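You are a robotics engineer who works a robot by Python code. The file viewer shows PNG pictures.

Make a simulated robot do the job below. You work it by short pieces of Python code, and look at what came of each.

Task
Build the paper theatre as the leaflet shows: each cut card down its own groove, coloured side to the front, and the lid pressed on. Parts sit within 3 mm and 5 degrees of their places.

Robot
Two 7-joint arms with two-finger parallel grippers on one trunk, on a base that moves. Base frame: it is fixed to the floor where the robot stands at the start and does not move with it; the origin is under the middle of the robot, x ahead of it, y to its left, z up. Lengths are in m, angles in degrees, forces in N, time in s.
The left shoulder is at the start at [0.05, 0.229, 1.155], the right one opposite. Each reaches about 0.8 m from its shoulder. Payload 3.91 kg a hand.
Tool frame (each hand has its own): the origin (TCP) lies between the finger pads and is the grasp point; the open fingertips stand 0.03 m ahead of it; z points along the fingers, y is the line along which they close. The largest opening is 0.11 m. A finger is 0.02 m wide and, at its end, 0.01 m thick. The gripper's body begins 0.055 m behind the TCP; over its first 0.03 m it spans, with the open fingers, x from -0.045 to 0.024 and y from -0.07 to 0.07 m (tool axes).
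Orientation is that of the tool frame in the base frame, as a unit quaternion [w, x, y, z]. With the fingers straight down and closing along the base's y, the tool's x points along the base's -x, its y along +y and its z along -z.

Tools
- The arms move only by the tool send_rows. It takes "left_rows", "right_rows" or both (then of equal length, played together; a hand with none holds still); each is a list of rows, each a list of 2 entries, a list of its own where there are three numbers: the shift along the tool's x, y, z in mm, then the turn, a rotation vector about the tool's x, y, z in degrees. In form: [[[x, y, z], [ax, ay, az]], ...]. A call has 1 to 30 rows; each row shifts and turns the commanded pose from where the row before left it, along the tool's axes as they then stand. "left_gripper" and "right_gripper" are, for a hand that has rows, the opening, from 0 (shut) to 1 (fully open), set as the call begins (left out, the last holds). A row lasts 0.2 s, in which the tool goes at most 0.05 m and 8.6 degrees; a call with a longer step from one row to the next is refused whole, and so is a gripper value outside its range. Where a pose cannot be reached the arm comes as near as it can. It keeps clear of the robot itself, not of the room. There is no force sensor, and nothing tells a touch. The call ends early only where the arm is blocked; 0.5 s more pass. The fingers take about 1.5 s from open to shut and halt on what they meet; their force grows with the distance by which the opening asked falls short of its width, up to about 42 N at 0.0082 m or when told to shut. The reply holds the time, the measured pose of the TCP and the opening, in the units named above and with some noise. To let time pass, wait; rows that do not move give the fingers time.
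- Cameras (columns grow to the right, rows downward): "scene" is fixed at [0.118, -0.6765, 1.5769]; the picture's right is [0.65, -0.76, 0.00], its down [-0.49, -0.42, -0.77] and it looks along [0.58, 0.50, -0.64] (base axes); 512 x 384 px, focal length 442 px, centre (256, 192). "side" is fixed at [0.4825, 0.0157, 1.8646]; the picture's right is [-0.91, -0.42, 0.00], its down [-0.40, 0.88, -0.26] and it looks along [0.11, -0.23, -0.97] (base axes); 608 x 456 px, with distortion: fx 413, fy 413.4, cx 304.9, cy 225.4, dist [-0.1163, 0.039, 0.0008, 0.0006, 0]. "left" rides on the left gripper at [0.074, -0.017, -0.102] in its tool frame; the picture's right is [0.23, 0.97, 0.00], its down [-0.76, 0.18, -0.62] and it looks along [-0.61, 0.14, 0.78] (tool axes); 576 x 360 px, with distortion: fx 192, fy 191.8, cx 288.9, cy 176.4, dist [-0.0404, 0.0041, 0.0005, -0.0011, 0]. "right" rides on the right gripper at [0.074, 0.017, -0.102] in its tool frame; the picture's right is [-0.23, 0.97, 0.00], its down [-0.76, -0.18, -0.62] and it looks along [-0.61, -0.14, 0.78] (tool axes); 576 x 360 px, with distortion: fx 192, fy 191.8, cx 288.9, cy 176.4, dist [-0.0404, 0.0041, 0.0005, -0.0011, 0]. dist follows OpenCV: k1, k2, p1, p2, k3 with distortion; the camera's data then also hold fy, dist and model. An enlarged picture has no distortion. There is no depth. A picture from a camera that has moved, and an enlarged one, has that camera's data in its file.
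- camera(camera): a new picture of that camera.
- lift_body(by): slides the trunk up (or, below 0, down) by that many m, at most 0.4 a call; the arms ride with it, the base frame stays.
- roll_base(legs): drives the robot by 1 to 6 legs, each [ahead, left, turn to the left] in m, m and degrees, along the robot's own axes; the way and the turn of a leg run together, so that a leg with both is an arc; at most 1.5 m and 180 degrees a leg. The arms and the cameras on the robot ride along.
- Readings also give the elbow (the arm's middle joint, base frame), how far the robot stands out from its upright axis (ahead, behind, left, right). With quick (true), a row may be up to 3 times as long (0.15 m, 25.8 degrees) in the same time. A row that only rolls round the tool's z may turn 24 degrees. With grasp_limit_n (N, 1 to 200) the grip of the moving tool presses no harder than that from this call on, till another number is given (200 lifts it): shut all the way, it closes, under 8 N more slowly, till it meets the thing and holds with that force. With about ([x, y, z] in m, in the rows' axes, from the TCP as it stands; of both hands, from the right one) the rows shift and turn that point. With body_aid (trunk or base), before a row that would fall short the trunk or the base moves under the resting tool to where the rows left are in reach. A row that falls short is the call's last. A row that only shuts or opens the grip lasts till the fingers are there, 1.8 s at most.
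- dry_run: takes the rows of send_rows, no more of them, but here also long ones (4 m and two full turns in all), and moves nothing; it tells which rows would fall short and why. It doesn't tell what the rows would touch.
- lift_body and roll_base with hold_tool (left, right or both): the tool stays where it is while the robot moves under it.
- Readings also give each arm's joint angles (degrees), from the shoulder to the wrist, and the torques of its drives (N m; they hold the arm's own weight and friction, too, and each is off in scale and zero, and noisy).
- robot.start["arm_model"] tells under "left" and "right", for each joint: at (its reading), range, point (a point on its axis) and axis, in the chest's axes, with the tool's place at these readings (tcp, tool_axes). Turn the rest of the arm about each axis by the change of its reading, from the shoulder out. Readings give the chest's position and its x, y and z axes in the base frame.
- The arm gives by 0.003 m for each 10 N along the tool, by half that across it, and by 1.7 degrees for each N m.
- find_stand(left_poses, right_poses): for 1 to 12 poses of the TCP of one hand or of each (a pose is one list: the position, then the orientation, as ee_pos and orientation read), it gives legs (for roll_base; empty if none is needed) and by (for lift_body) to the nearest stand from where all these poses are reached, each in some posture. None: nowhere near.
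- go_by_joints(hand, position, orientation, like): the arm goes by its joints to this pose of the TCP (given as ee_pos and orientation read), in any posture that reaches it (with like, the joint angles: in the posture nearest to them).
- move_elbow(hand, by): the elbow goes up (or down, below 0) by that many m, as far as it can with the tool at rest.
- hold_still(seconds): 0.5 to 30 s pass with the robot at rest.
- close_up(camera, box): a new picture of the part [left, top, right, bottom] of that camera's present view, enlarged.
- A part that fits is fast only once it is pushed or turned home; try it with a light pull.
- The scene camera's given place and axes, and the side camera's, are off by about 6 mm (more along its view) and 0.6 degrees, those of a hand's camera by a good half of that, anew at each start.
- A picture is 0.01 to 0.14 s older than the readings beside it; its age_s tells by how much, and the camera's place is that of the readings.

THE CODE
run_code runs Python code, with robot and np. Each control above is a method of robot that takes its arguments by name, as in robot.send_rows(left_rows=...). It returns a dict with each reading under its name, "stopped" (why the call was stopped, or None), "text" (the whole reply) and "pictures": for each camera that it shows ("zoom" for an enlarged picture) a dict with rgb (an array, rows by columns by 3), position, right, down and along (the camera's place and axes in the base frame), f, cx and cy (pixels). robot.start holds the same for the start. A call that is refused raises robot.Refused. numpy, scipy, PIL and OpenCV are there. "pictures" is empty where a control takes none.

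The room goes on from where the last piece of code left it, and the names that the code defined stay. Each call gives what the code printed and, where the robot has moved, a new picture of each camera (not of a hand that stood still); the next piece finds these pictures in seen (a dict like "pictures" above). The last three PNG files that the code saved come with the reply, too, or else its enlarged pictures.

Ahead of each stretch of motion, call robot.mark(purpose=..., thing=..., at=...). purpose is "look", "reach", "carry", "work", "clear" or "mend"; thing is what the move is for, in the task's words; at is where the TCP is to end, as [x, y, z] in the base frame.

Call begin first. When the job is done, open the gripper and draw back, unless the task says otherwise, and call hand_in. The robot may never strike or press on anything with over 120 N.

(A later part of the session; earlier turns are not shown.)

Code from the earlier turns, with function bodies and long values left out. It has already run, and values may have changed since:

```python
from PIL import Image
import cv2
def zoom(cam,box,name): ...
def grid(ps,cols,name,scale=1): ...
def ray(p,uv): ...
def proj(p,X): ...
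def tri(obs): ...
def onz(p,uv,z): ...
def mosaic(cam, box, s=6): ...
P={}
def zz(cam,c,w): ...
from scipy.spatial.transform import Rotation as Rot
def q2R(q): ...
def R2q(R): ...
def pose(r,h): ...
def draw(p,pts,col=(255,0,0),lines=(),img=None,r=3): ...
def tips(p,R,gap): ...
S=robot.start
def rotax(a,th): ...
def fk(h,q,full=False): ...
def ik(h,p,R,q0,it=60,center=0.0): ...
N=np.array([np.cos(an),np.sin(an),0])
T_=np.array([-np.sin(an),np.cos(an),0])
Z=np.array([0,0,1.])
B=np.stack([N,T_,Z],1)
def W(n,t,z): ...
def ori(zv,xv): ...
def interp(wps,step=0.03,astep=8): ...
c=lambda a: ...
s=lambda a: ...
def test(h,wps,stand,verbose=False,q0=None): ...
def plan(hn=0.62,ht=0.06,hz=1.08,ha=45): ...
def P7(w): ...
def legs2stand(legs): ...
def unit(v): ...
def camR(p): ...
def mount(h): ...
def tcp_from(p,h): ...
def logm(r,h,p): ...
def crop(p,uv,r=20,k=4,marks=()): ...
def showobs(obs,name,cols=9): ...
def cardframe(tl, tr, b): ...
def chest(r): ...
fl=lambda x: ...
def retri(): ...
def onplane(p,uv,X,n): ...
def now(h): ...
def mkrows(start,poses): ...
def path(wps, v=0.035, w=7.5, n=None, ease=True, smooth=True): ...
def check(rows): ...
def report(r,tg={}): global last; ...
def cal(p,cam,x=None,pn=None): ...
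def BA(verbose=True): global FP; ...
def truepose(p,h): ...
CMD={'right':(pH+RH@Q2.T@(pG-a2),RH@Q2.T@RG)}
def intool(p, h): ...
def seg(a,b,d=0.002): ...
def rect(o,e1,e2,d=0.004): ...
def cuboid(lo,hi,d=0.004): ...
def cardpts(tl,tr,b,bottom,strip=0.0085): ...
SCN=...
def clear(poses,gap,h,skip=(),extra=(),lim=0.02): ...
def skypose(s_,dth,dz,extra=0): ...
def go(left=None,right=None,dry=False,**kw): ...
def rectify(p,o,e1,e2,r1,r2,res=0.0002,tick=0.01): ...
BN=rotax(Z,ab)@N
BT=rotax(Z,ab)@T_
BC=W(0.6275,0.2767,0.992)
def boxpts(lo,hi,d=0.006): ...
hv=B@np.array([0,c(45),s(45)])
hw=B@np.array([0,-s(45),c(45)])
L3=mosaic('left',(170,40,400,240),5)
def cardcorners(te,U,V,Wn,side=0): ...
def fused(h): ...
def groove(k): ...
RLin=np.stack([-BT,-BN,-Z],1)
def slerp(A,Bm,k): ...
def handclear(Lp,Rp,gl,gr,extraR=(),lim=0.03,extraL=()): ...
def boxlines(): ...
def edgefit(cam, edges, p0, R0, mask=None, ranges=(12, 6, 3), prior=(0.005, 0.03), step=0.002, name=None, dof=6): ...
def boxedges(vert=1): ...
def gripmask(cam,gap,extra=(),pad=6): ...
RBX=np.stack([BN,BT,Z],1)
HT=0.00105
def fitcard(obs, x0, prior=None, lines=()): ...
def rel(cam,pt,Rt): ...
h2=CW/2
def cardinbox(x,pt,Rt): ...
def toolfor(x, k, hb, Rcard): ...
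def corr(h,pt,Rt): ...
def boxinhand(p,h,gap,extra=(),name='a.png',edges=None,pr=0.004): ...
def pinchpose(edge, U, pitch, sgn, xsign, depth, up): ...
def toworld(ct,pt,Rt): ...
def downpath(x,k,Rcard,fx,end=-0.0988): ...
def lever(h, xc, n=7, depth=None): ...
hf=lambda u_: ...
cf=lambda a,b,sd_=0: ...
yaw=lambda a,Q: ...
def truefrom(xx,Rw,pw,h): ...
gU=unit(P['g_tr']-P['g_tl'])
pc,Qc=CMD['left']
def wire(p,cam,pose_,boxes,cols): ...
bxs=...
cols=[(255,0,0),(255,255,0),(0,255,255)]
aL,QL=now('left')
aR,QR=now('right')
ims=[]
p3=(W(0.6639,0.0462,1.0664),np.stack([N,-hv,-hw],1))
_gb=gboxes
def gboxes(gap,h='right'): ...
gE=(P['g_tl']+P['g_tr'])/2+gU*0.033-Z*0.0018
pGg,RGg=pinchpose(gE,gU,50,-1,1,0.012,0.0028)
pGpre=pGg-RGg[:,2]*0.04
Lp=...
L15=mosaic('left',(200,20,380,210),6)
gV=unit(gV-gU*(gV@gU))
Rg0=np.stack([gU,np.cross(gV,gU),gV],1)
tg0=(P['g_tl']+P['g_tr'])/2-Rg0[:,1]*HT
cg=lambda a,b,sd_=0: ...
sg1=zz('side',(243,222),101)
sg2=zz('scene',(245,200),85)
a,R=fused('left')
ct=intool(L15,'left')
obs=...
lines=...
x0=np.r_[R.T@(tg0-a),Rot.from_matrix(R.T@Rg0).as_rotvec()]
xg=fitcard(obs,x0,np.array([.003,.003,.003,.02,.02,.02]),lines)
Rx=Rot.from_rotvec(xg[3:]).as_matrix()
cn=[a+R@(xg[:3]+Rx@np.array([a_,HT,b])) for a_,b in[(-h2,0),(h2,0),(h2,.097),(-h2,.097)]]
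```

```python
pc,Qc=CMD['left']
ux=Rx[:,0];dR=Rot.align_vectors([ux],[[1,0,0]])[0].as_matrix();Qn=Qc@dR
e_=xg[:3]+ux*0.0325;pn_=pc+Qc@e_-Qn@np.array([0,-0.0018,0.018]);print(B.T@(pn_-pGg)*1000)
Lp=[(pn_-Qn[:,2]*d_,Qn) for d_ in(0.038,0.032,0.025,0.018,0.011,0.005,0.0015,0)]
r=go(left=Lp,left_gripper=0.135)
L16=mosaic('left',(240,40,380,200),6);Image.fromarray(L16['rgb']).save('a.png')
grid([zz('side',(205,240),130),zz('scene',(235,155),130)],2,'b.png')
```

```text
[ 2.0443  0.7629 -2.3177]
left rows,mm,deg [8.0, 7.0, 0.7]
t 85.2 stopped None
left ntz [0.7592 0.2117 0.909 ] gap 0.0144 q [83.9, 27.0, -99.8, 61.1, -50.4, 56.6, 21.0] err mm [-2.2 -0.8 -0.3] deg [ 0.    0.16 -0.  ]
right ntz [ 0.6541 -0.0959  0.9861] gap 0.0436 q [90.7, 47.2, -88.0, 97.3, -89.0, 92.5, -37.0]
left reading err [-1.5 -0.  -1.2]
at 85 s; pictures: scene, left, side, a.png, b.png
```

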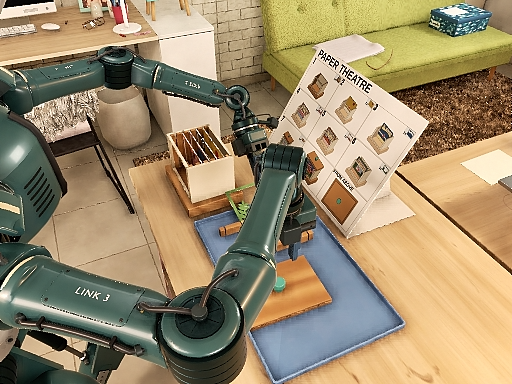

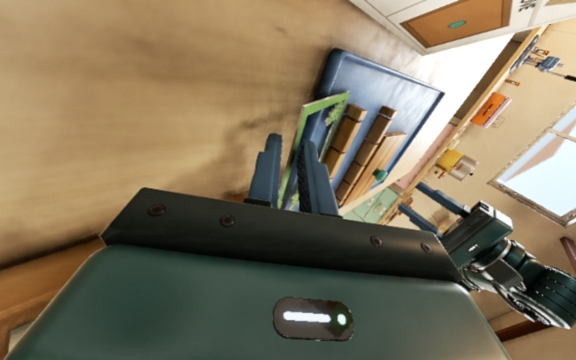

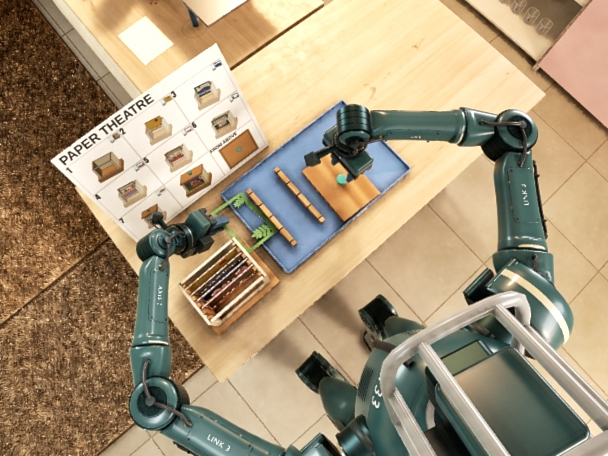

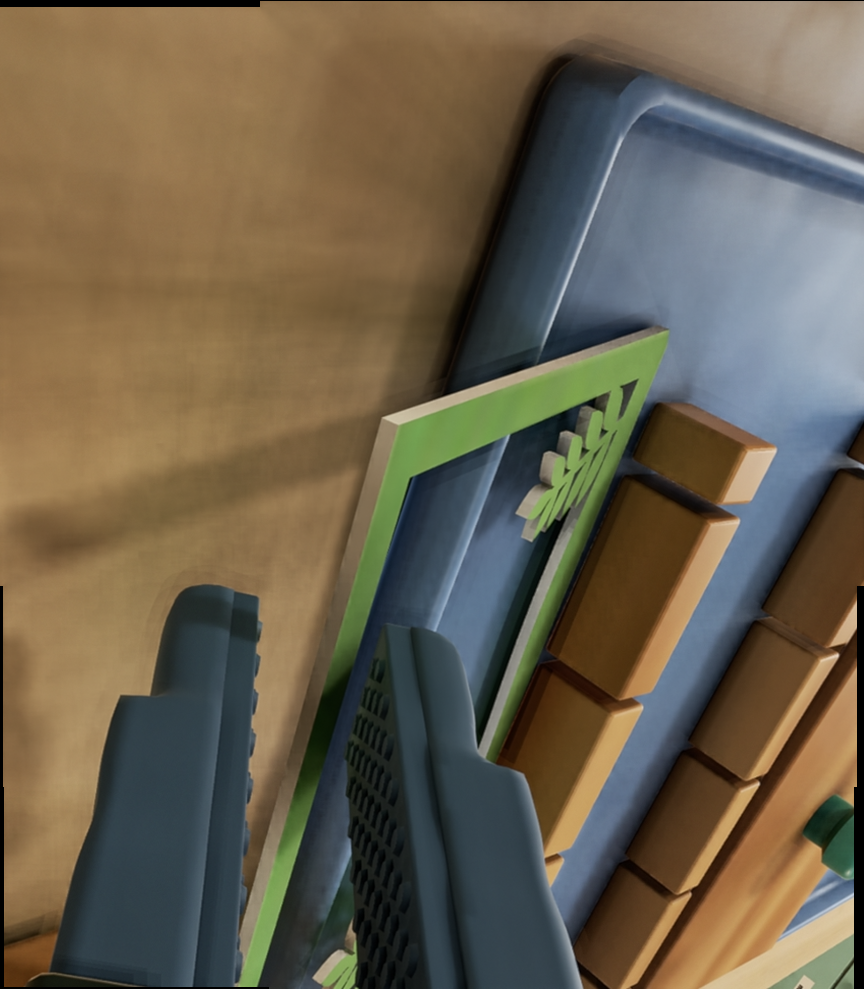

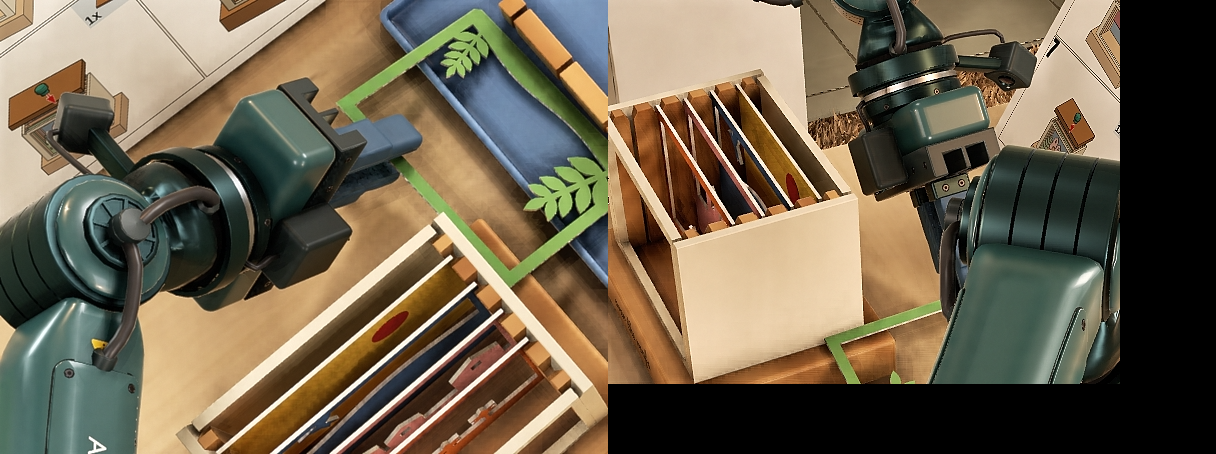

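```python
ct=intool(L16,'left')
obs=[(ct,(h2,0,HT),(399,425),1.5),(ct,(h2,0,-HT),(383,418),1.5),(ct,(h2,.097,HT),(669,331),2),(ct,(.0627,.007,HT),(410,477),1.5)]
lines=[(ct,(h2,0,HT),(0,0,HT),(272,900),2),(ct,(h2,0,-HT),(0,0,-HT),(264,860),2)]
xg=fitcard(obs,np.r_[-0.0315,-0.0018,0.018,np.radians([-32.3,0,0])],np.array([.002,.002,.002,.01,.01,.01]),lines)
Lp=lever('left',xg,9);print([(B.T@q_[0]).round(3) for q_ in Lp])
clear(Lp,0.008,'left',skip=('green',))
robot.mark(purpose='work',thing='green fern card',at=fl(Lp[-1][0]))
r=go(left=Lp,left_gripper=0.075)
L17=mosaic('left',(240,40,380,200),6);Image.fromarray(L17['rgb']).save('a.png')
grid([zz('side',(235,225),130)],1,'b.png')
```

```text
card [-31.8   0.6  17.4] [-32.3   -0.05  -0.44] sd [0.5 0.3 1.6] [0.25 0.22 0.2 ] res [ 0.2  0.3 -0.7  0.  -0.1 -0.   0.9 -0.2 -1.3  0.7 -0.2  1.2 -0.3 -0.  -0.1 -0.8]
mismatch 32.30198111468626
[array([0.762, 0.21 , 0.916]), array([0.762, 0.207, 0.922]), array([0.762, 0.204, 0.928]), array([0.762, 0.2  , 0.934]), array([0.762, 0.196, 0.94 ]), array([0.763, 0.192, 0.945]), array([0.763, 0.187, 0.95 ]), array([0.763, 0.182, 0.955]), array([0.763, 0.181, 0.956])]
wrist-box: 19.9mm@0
left rows,mm,deg [9.0, 7.0, 0.0]
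t 87.3 stopped None
left ntz [0.7629 0.1794 0.9554] gap 0.0088 q [88.9, 24.1, -99.4, 62.0, -50.7, 58.2, 27.3] err mm [-0.2 -1.7 -0.5] deg [0.13 0.18 0.07]
right ntz [ 0.654  -0.0959  0.9861] gap 0.0436 q [90.7, 47.2, -88.0, 97.3, -89.0, 92.5, -37.0]
left reading err [ 0.1 -1.3  1.1]
at 87 s; pictures: scene, left, side, a.png, b.png
```

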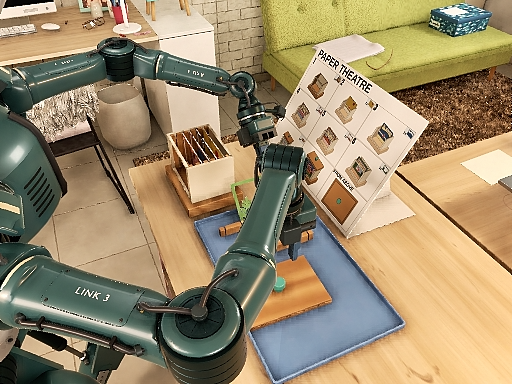

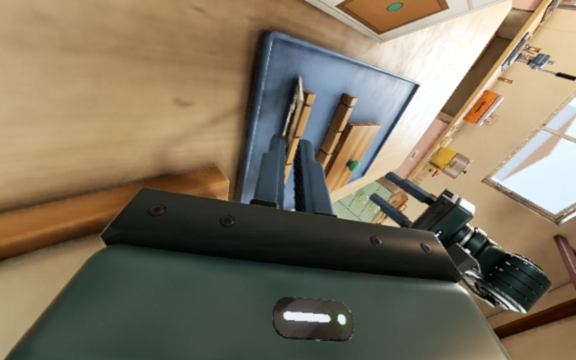

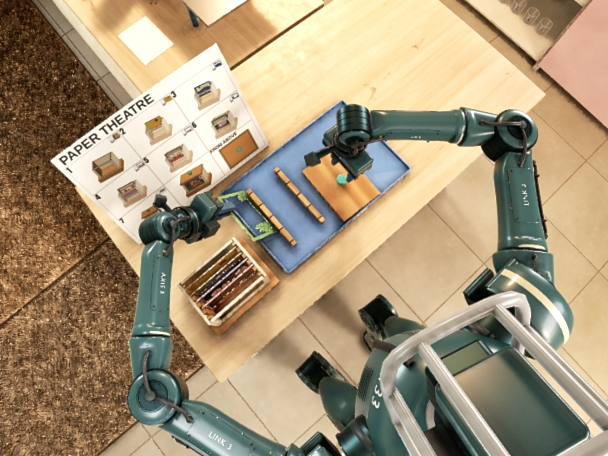

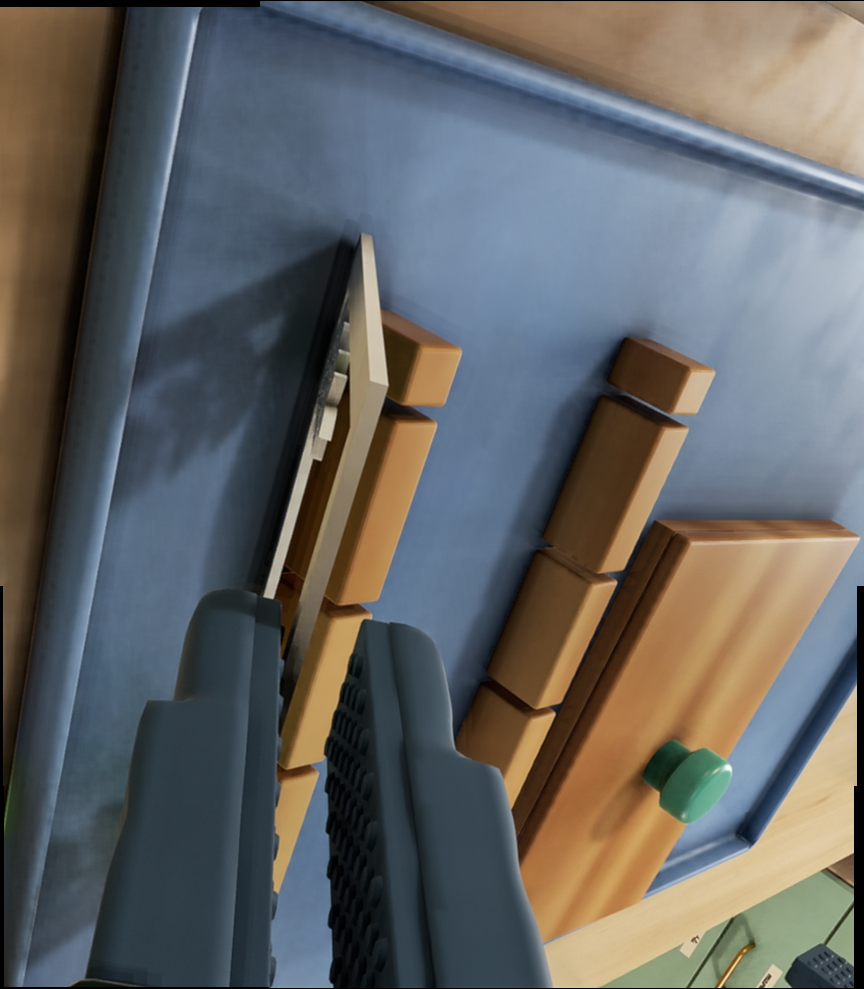

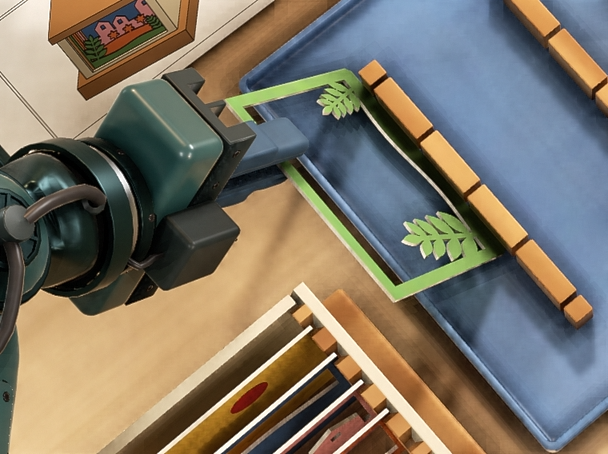

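```python
r=go(left=[CMD['left']],left_gripper=0.0)
del SCN['green']
L18=mosaic('left',(240,40,380,200),6);Image.fromarray(L18['rgb']).save('a.png')
HELDG=[('held',np.array([-0.1015,-0.0011,0.017]),np.array([0.038,0.0011,0.1185]))]
xg=np.array([-0.0318,0,0.018,0,0,0])
pLover=toolfor(xg,4,0.013,RLin)[0]+BN*0.003+BT*0.001
pc,Qc=CMD['left'];Qv=ori((0,-0.1,-1),(1,-0.15,0))
Lp=[(pc+Z*0.006+T_*0.002,Qc),(pc+Z*0.02+T_*0.002,Qc)]+path([(pc+Z*0.02+T_*0.002,Qc),(W(0.745,0.165,1.05),slerp(Qc,Qv,0.6)),(W(0.705,0.17,1.125),Qv),(W(0.63,0.22,1.14),slerp(Qv,RLin,0.7)),(pLover,RLin)],v=0.03,w=8.2)
clear(Lp,0.001,'left',extra=HELDG,lim=0.025);handclear(Lp,[CMD['right']],0.001,0.044,extraL=HELDG,lim=0.08)
go(left=Lp+[toolfor(xg,4,-0.099,RLin)],dry=True);print(check(mkrows(CMD['left'],Lp)))
```

```text
left rows,mm,deg [1.0, 0.0, 0.0]
t 88.1 stopped None
left ntz [0.763  0.1816 0.9574] gap 0.0009 q [88.9, 24.1, -99.3, 62.0, -50.7, 58.4, 26.7] err mm [-0.2  0.5  1.5] deg [ 0.03 -0.22 -0.43]
right ntz [ 0.6539 -0.0958  0.9862] gap 0.0436 q [90.7, 47.2, -88.0, 97.3, -89.0, 92.5, -37.0]
left reading err [0.1 0.2 2.7]
held-bar1: 0.2mm@1; held-floor: 6.4mm@0; held-table: 9.3mm@0; held-box: 11.5mm@18; held-rim: 22.8mm@0
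hands: 
left rows,mm,deg [20.0, 112.0, 8.1]
every row is in reach
(19, np.float64(34.7), np.float64(8.1))
at 88 s; pictures: scene, left, side, a.png
```

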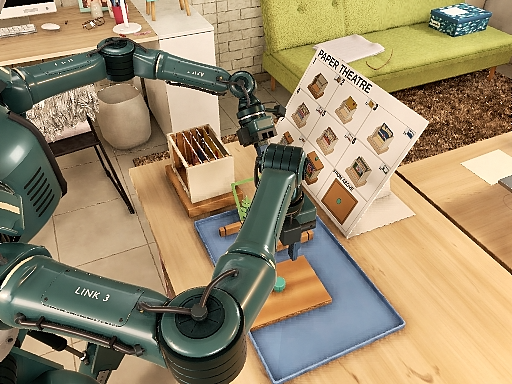

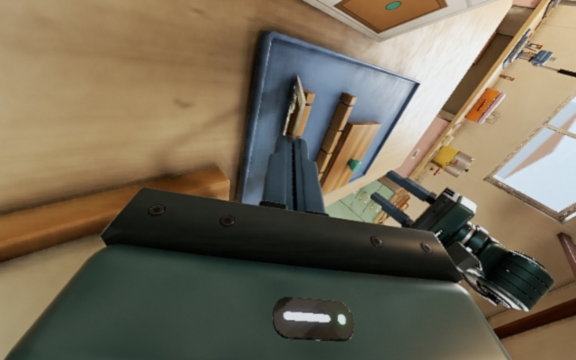

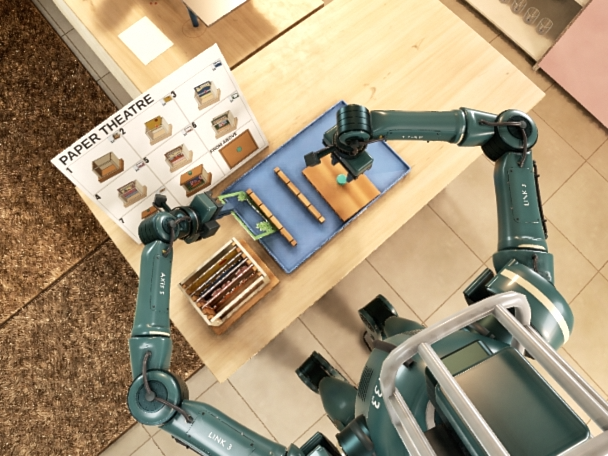

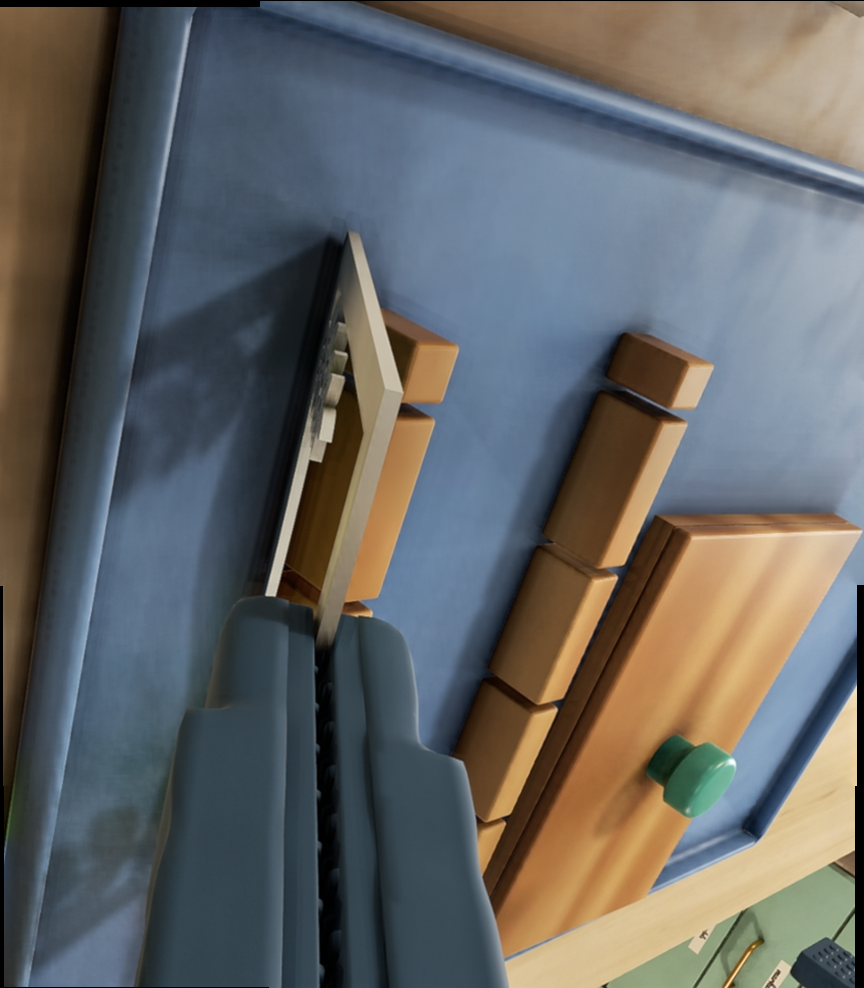

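```python
Lp=[(pc+Z*0.006+T_*0.004,Qc),(pc+Z*0.02+T_*0.008,Qc)]+path([(pc+Z*0.02+T_*0.008,Qc),(W(0.745,0.167,1.05),slerp(Qc,Qv,0.6)),(W(0.705,0.17,1.125),Qv),(W(0.63,0.22,1.14),slerp(Qv,RLin,0.7)),(pLover,RLin)],v=0.03,w=8.2)
clear(Lp,0.001,'left',extra=HELDG,lim=0.025)
robot.mark(purpose='carry',thing='green fern card',at=fl(pLover))
r=go(left=Lp)
L19=mosaic('left',(170,30,360,215),6)
pt,Rt=boxinhand(L19,'left',0.001,HELDG,pr=0.001)
cen=groove(4)+Z*0.04
sc5=zz('scene',proj(S['pictures']['scene'],cen)[0],110);sd5=zz('side',proj(S['pictures']['side'],cen)[0],130)
grid([sc5,sd5],2,'b.png')
```

```text
held-bar1: 2.3mm@0; held-floor: 6.4mm@0; held-table: 9.4mm@0; held-box: 11.5mm@18; held-rim: 22.7mm@0
left rows,mm,deg [19.0, 34.7, 8.1]
t 92.2 stopped None
left ntz [0.5948 0.2449 1.1223] gap 0.0006 q [119.6, 33.1, -98.6, 100.4, -64.2, 93.5, -23.5] err mm [-0.1 -0.7 -0.7] deg [-0.06  0.16 -0.06]
right ntz [ 0.654  -0.0959  0.9861] gap 0.0436 q [92.1, 47.2, -89.5, 97.3, -88.1, 91.8, -37.0]
left reading err [-0.3 -0.   0.4]
edgefit n 306 med 0.35 per edge [1.2, -0.4, -0.4, -0.1, -0.1, 0.4, 0.4, -0.3]
tool (by box) - cmd: mm [-3.7 -0.8  1.3] deg [-0.08  0.16 -0.22]
at 92 s; pictures: scene, left, side, a.png, b.png
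```

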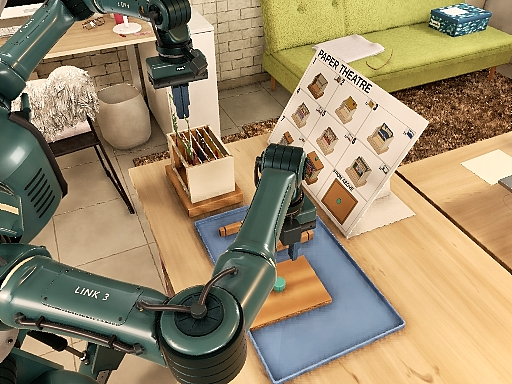

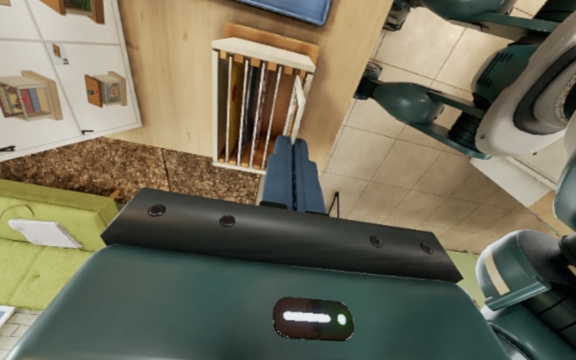

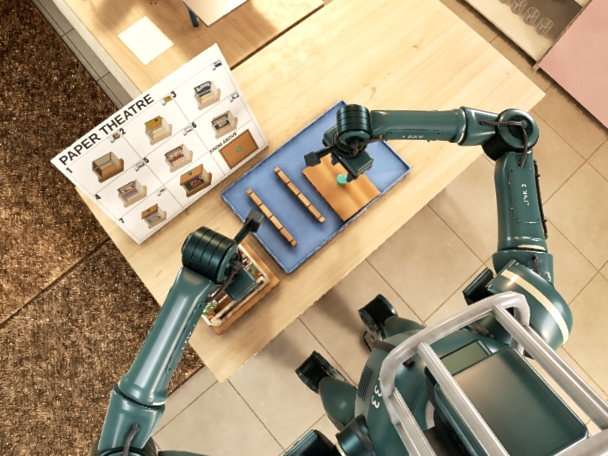

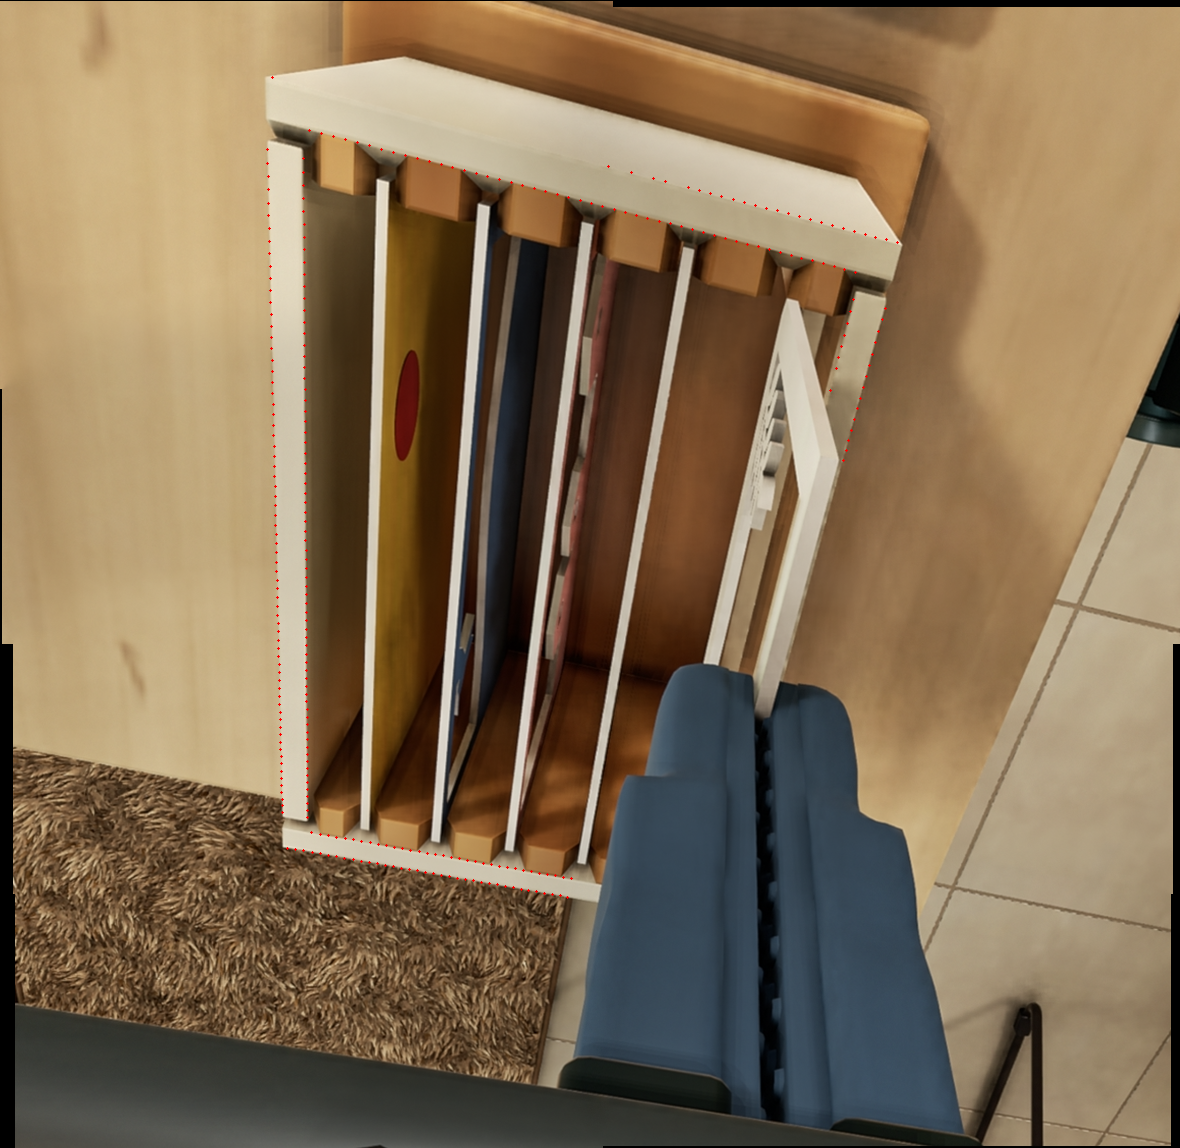

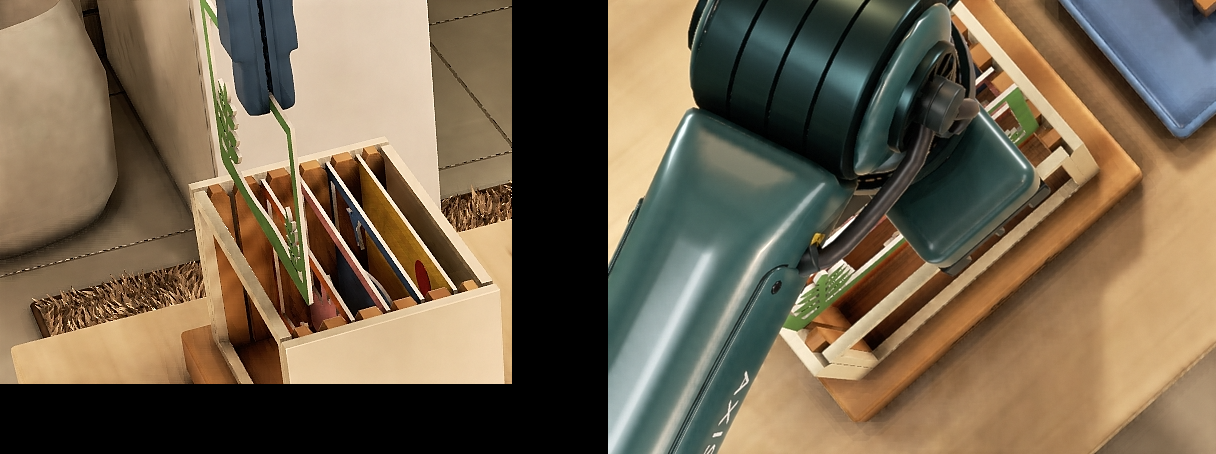

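```python
ct=intool(L19,'left')
obs=[(ct,(h2,0,-HT),(821,455),2),(ct,(h2,0,HT),(838,459),1.5),(ct,(h2,0.097,-HT),(787,299),1.5),(ct,(h2,0.097,HT),(798,301),1.5)]
lines=[(ct,(h2,0.1,-HT),(0,0.1,-HT),(705,661),1),(ct,(h2,0,HT),(0,0,HT),(780,680),1.5)]
showobs([[L19,'left','c',o[2],1] for o in obs]+[[L19,'left','l',o[3],1] for o in lines],'a.png')
cS=rel(cal(sc5,'scene'),pt+N*0.0005+T_*0.0019-Z*0.0005,Rt)
x=fitcard(obs,xg,np.array([.003,.001,.0015,.02,.01,.01]),lines)
Cn=cardinbox(x,pt,Rt)
cb=toworld(ct,pt,Rt)
for nm,uvs in [('sky',[(383,181),(366,829)]),('blue',[(484,205),(437,841)]),('houses',[(587,223),(510,851)]),('flowers',[(688,248),(582,863)])]:
    print(nm,[((onplane(cb,uv,BC,Z)-BC)@RBX*1000).round(1) for uv in uvs])
for cm,nm,pts in[(sc5,'scene',[((291,128),0),((310,303),3),((223,163),2)]),(sd5,'side',[((402,86),0)])]:
    pb,Rb=edgefit(cal(cm,nm),boxedges(),BC,RBX,ranges=(5,3),prior=(0.002,0.003));print(nm,'box shift',(B.T@(pb-BC)*1000).round(1))
    for uv,i in pts:
        X=Cn[i]+(Z*0.003 if i>=2 else 0)+(pb-BC);o,d=ray(cal(cm,nm),uv);e=(o+d*((X-o)@d))-X;print(nm,i,'seen - model',(B.T@e*1000).round(1))
```

```text
card [-29.7  -0.1  19. ] [-0.17 -1.62 -0.31] sd [0.4 0.3 1.4] [0.12 0.14 0.19] res [-0.8  0.   0.5  0.4 -0.1 -0.6  0.4  0.1 -0.1  0.   0.7 -0.1  0.7 -0.1 -2.8 -0.5]
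corners in box axes (mm)
 [[-36.4 -71.5 111.4]
 [-36.6  67.6 115.1]
 [-37.2  70.3  15.2]
 [-37.  -68.8  11.4]]
sky [array([ 35.6, -68.7,   0. ]), array([35. , 69.5,  0. ])]
blue [array([ 18.2, -69. ,   0. ]), array([17.7, 69.3,  0. ])]
houses [array([  0.2, -70.2,   0. ]), array([-0.2, 68.3,  0. ])]
flowers [array([-17.9, -70.4,   0. ]), array([-18.2,  68.1,   0. ])]
edgefit n 429 med 0.16 per edge [-0.4, 0.1, 0.3, -0.0, 0.1, -0.0, 0.1, -0.1]
scene box shift [ 1.4  0.7 -0. ]
scene 0 seen - model [-0.8  0.1 -0.2]
scene 3 seen - model [-0.4 -0.  -0.1]
scene 2 seen - model [-0.3 -2.4 -3.9]
edgefit n 259 med 0.47 per edge [0.2, -0.2, 0.6, -1.5, -0.1, 0.1, 0.3, 1.6]
side box shift [ 1.4  1.3 -0.4]
side 0 seen - model [1.6 1.9 0.3]
at 92 s; pictures: a.png
```

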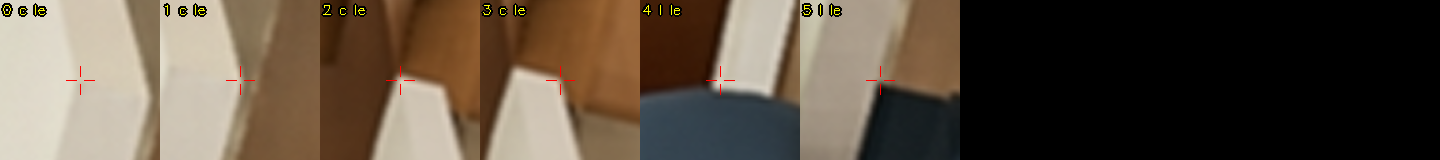

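```python
obs=[(ct,(h2,0,-HT),(820,458),2),(ct,(h2,0,HT),(838,463),1.5),(ct,(h2,0.097,-HT),(787,296),1.5),(ct,(h2,0.097,HT),(797,300),1.5)]
x=fitcard(obs,np.array([-0.030,0,0.018,0,0,0]),np.array([.004,.001,.002,.02,.04,.01]),lines)
scM=mosaic('scene',(150,75,225,175),6)
pb,Rb=edgefit(cal(sc5,'scene'),boxedges(),BC,RBX,ranges=(5,3),prior=(0.002,0.003));shs=pb-BC
def outline(x,pt,Rt,sd_=0):
    R=Rot.from_rotvec(x[3:]).as_matrix()
    return np.array([pt+Rt@(x[:3]+R@np.array([a,sd_,b])) for a,b in[(h2,0),(-h2,0),(-h2,.097),(-h2+.003,.1),(h2-.003,.1),(h2,.097)]])
big=dict(cal(scM,'scene'));big['rgb']=cv2.resize(scM['rgb'],None,fx=2,fy=2,interpolation=cv2.INTER_CUBIC);big['f']*=2;big['cx']=big['cx']*2+.5;big['cy']=big['cy']*2+.5
im=draw(big,outline(x,pt,Rt,HT)+shs,r=3);im=draw(big,outline(np.array([-0.0318,0,0.018,0,0,0]),pt,Rt,HT)+shs,col=(0,0,255),img=im,r=3)
Image.fromarray(im).save('a.png')
```

```text
card [-29.7  -0.1  18.4] [-0.11 -1.36 -0.39] sd [0.5 0.3 1.9] [0.13 0.16 0.19] res [-0.6  0.1  0.2 -0.1 -0.4  0.4  0.9 -0.3 -0.4  0.3  0.1 -0.1  0.2 -0.1 -0.6 -0.7]
edgefit n 429 med 0.16 per edge [-0.4, 0.1, 0.3, -0.0, 0.1, -0.0, 0.1, -0.1]
at 92 s; pictures: a.png
```

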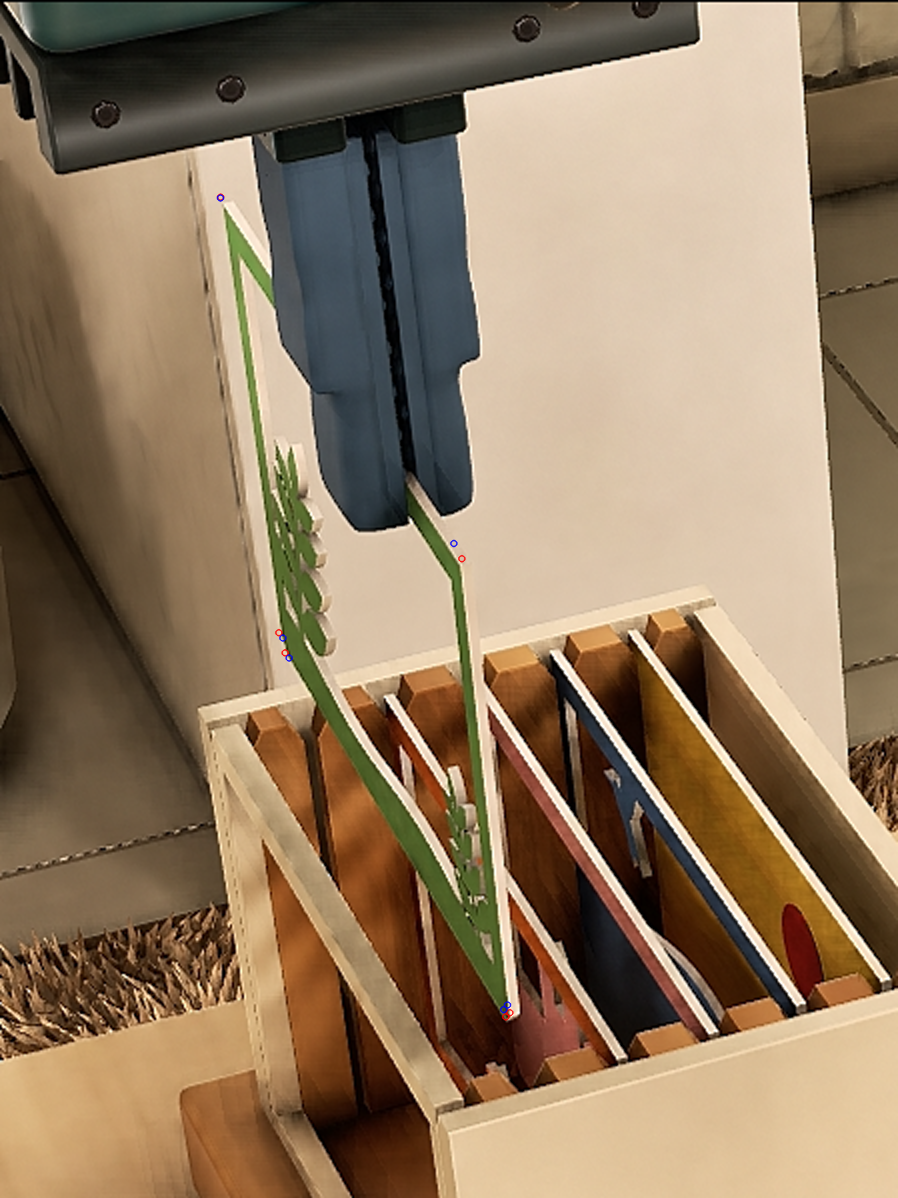

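```python
cS=rel(big,pt+shs,Rt)
obs2=obs+[(cS,(h2,0,HT),(460,566),4),(cS,(-h2,0,HT),(224,206),4),(cS,(h2-.003,.1,HT),(506,1017),4)]
x=fitcard(obs2,np.array([-0.030,0,0.018,0,0,0]),np.array([.004,.001,.002,.02,.04,.01]),lines)
Cn=cardinbox(x,pt,Rt)
fx=corr('left',pt,Rt)
Lp=[fx(toolfor(x,4,0.0095,RLin))]+[fx(toolfor(x,4,hb,RLin)) for hb in(0.006,0.001,-0.006,-0.014,-0.028,-0.046,-0.064,-0.077,-0.083,-0.085)]
robot.mark(purpose='carry',thing='green fern card',at=fl(fx(toolfor(x,4,-0.099,RLin))[0]))
r=go(left=Lp)
L20=mosaic('left',(170,20,380,215),5)
pt2,Rt2=boxinhand(L20,'left',0.001,HELDG,pr=0.001)
cardinbox(x,pt2,Rt2)
grid([zz('scene',(195,150),85),zz('side',(228,285),120)],2,'b.png')
```

```text
card [-30.1   0.   19.7] [-0.08 -1.27 -0.33] sd [0.2 0.2 0.5] [0.1  0.11 0.17] res [-0.5  0.1  0.2 -0.1 -0.3  0.3  0.9 -0.3  0.1 -0.5 -0.9 -0.8 -0.3  1.1 -0.6  0.1 -0.   0.   0.9 -0.1 -0.6 -0.6]
corners in box axes (mm)
 [[-36.5 -71.1 111.1]
 [-36.8  68.1 114. ]
 [-37.2  70.2  14. ]
 [-36.9 -69.   11.1]]
left rows,mm,deg [11.0, 18.0, 1.2]
t 94.7 stopped None
left ntz [0.5961 0.2468 1.0267] gap 0.0006 q [111.2, 35.2, -104.4, 106.9, -73.6, 82.5, -21.1] err mm [ 0.7 -0.7  0.6] deg [0.17 0.19 0.16]
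right ntz [ 0.6537 -0.0959  0.9862] gap 0.0436 q [92.2, 47.2, -89.5, 97.3, -88.0, 91.9, -37.0]
left reading err [ 0.1 -0.4  0.3]
edgefit n 118 med 0.16 per edge [0.1, -0.0, None, 0.0, None, None, -1.2, 0.4]
tool (by box) - cmd: mm [ 4.7 -1.9  9.2] deg [ 0.17  0.18 -0.1 ]
corners in box axes (mm)
 [[-27.6 -70.7  22.7]
 [-27.9  68.5  23.3]
 [-27.9  68.9 -76.7]
 [-27.6 -70.3 -77.3]]
at 95 s; pictures: scene, left, side, a.png, b.png
```

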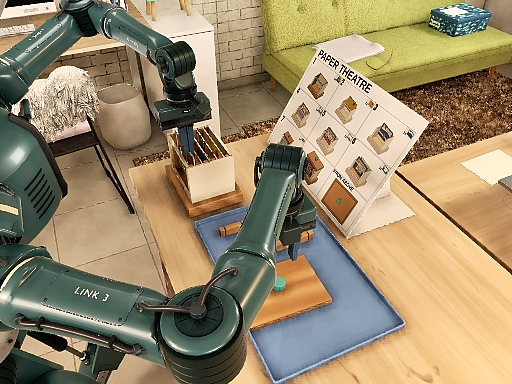

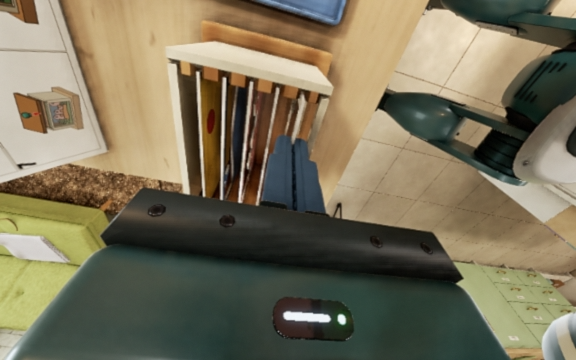

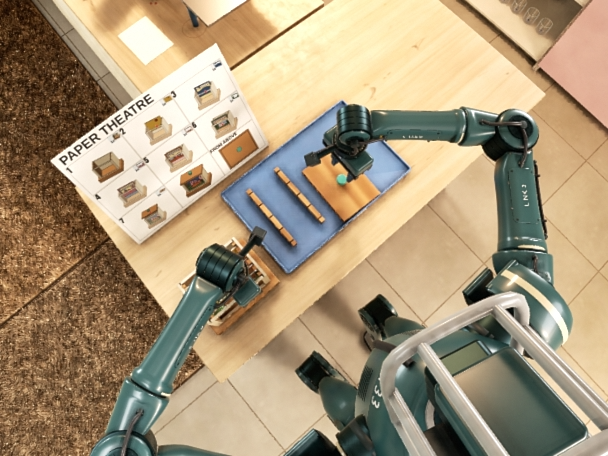

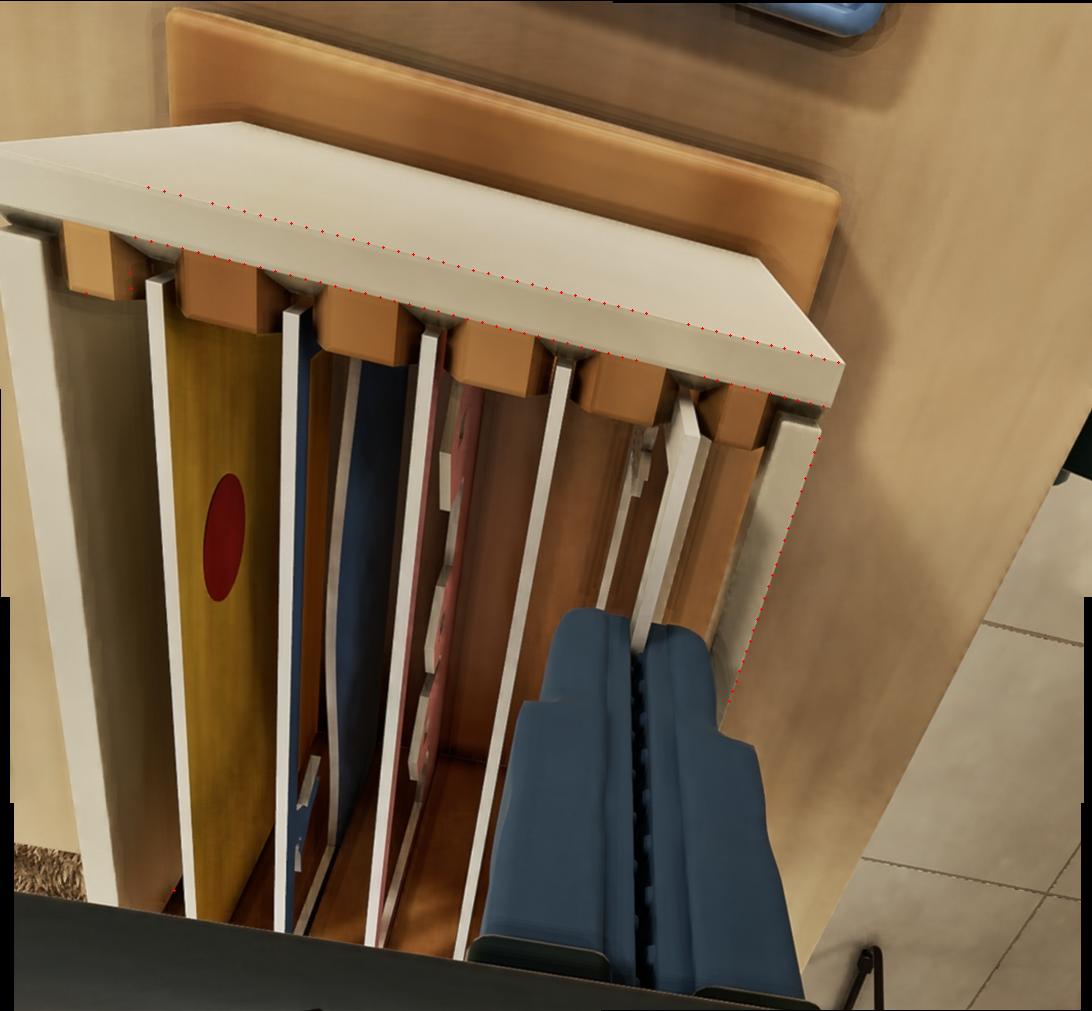

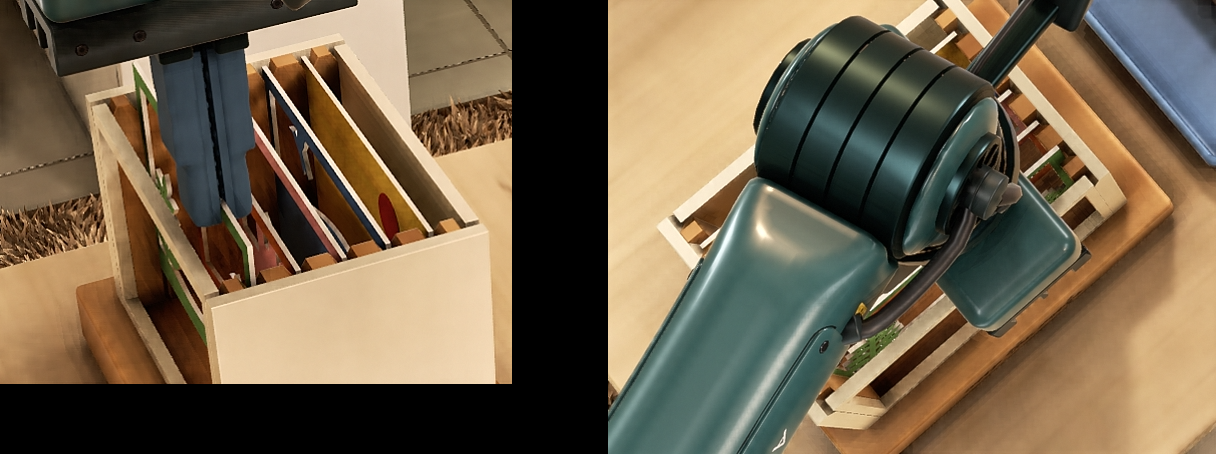

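```python
def boxinhand(p,h,gap,extra=(),name='a.png',edges=None,pr=0.001,init=None):
    ct=intool(p,h);a,R=tcp_from(p,h)
    if init is not None: a=init
    pb,Rb=edgefit(ct,edges or boxedges(),R.T@(BC-a),R.T@RBX,gripmask(ct,gap,extra),name=name,prior=(0.005,pr))
    Rt=RBX@Rb.T;pt=BC-Rt@pb
    print('tool (by box) - cmd: mm',(B.T@(pt-CMD[h][0])*1000).round(1),'deg',np.degrees(B.T@Rot.from_matrix(Rt@CMD[h][1].T).as_rotvec()).round(2))
    return pt,Rt
pt2,Rt2=boxinhand(L20,'left',0.001,HELDG,init=toolfor(x,4,-0.085,RLin)[0])
cardinbox(x,pt2,Rt2);print('tips',((pt2+Rt2@np.array([0,0.0105,0.03])-BC)@RBX*1000).round(1))
```

```text
edgefit n 230 med 0.53 per edge [1.0, -0.9, -0.1, 0.3, None, None, 0.5, -0.4]
tool (by box) - cmd: mm [-3.2 -0.8  2.1] deg [0.18 0.18 0.  ]
corners in box axes (mm)
 [[-35.4 -69.5  15.6]
 [-35.9  69.7  16.3]
 [-36.   70.2 -83.7]
 [-35.4 -69.  -84.4]]
tips [-46.2 -30.1   6.2]
at 95 s; pictures: a.png
```

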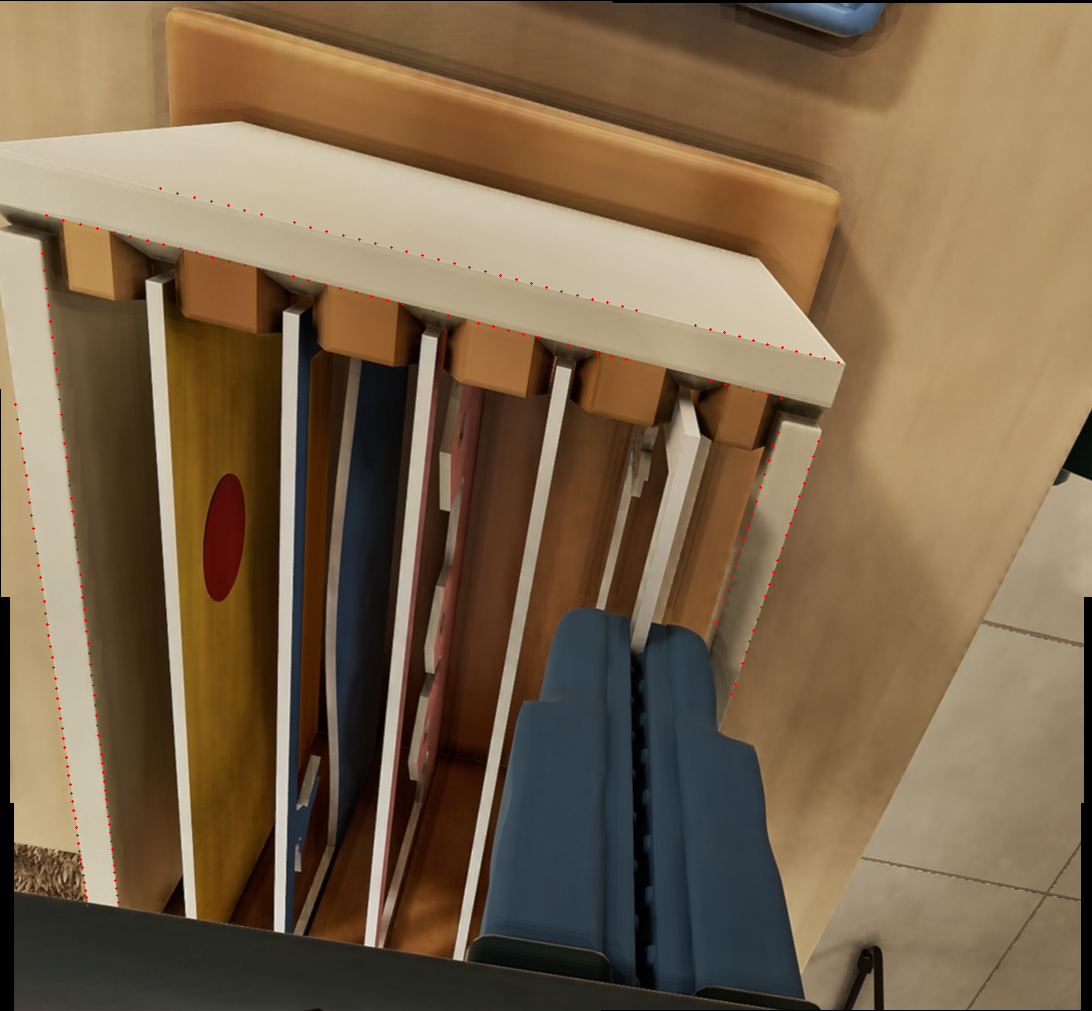

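```python
pc,Qc=CMD['left']
r=go(left=[(pc-Z*d_,Qc) for d_ in(0.006,0.011,0.0135,0.0143)])
r=go(left=[CMD['left']],left_gripper=0.043)
R14=mosaic('right',(185,20,380,185),6)
cn=[P['l_1'],P['l_2'],P['l_3'],P['l_2']+P['l_3']-P['l_1'],P['knob']];print(proj(cal(R14,'right'),np.array(cn)))
Image.fromarray(draw(cal(R14,'right'),cn)).save('a.png')
grid([zz('left',(280,100),130),zz('scene',(195,150),85),zz('scene',(290,305),85),zz('left',(370,170),96)],2,'b.png')
```

```text
left rows,mm,deg [4.0, 6.0, 0.0]
t 95.7 stopped None
left ntz [0.5951 0.2473 1.0118] gap 0.0006 q [109.8, 35.5, -105.2, 107.9, -75.5, 80.9, -20.4] err mm [-0.3 -0.2  0. ] deg [ 0.09 -0.03  0.06]
right ntz [ 0.654 -0.096  0.986] gap 0.0436 q [92.2, 47.2, -89.5, 97.3, -88.0, 91.9, -37.0]
left reading err [1.1 0.8 1. ]
left rows,mm,deg [1.0, 0.0, 0.0]
t 96.9 stopped None
left ntz [0.5952 0.2473 1.0118] gap 0.0052 q [109.8, 35.5, -105.2, 108.0, -75.6, 80.9, -20.3] err mm [-0.1 -0.2 -0. ] deg [ 0.1  -0.11  0.09]
right ntz [ 0.6542 -0.0959  0.986 ] gap 0.0436 q [92.2, 47.2, -89.5, 97.3, -88.0, 91.9, -37.0]
left reading err [1.2 0.7 1. ]
[[  68.8979  369.9687]
 [1129.5819   75.3086]
 [ 347.9318  941.0746]
 [1114.2727  791.707 ]
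 [ 650.4472  647.2091]]
at 97 s; pictures: scene, left, side, a.png, b.png
```

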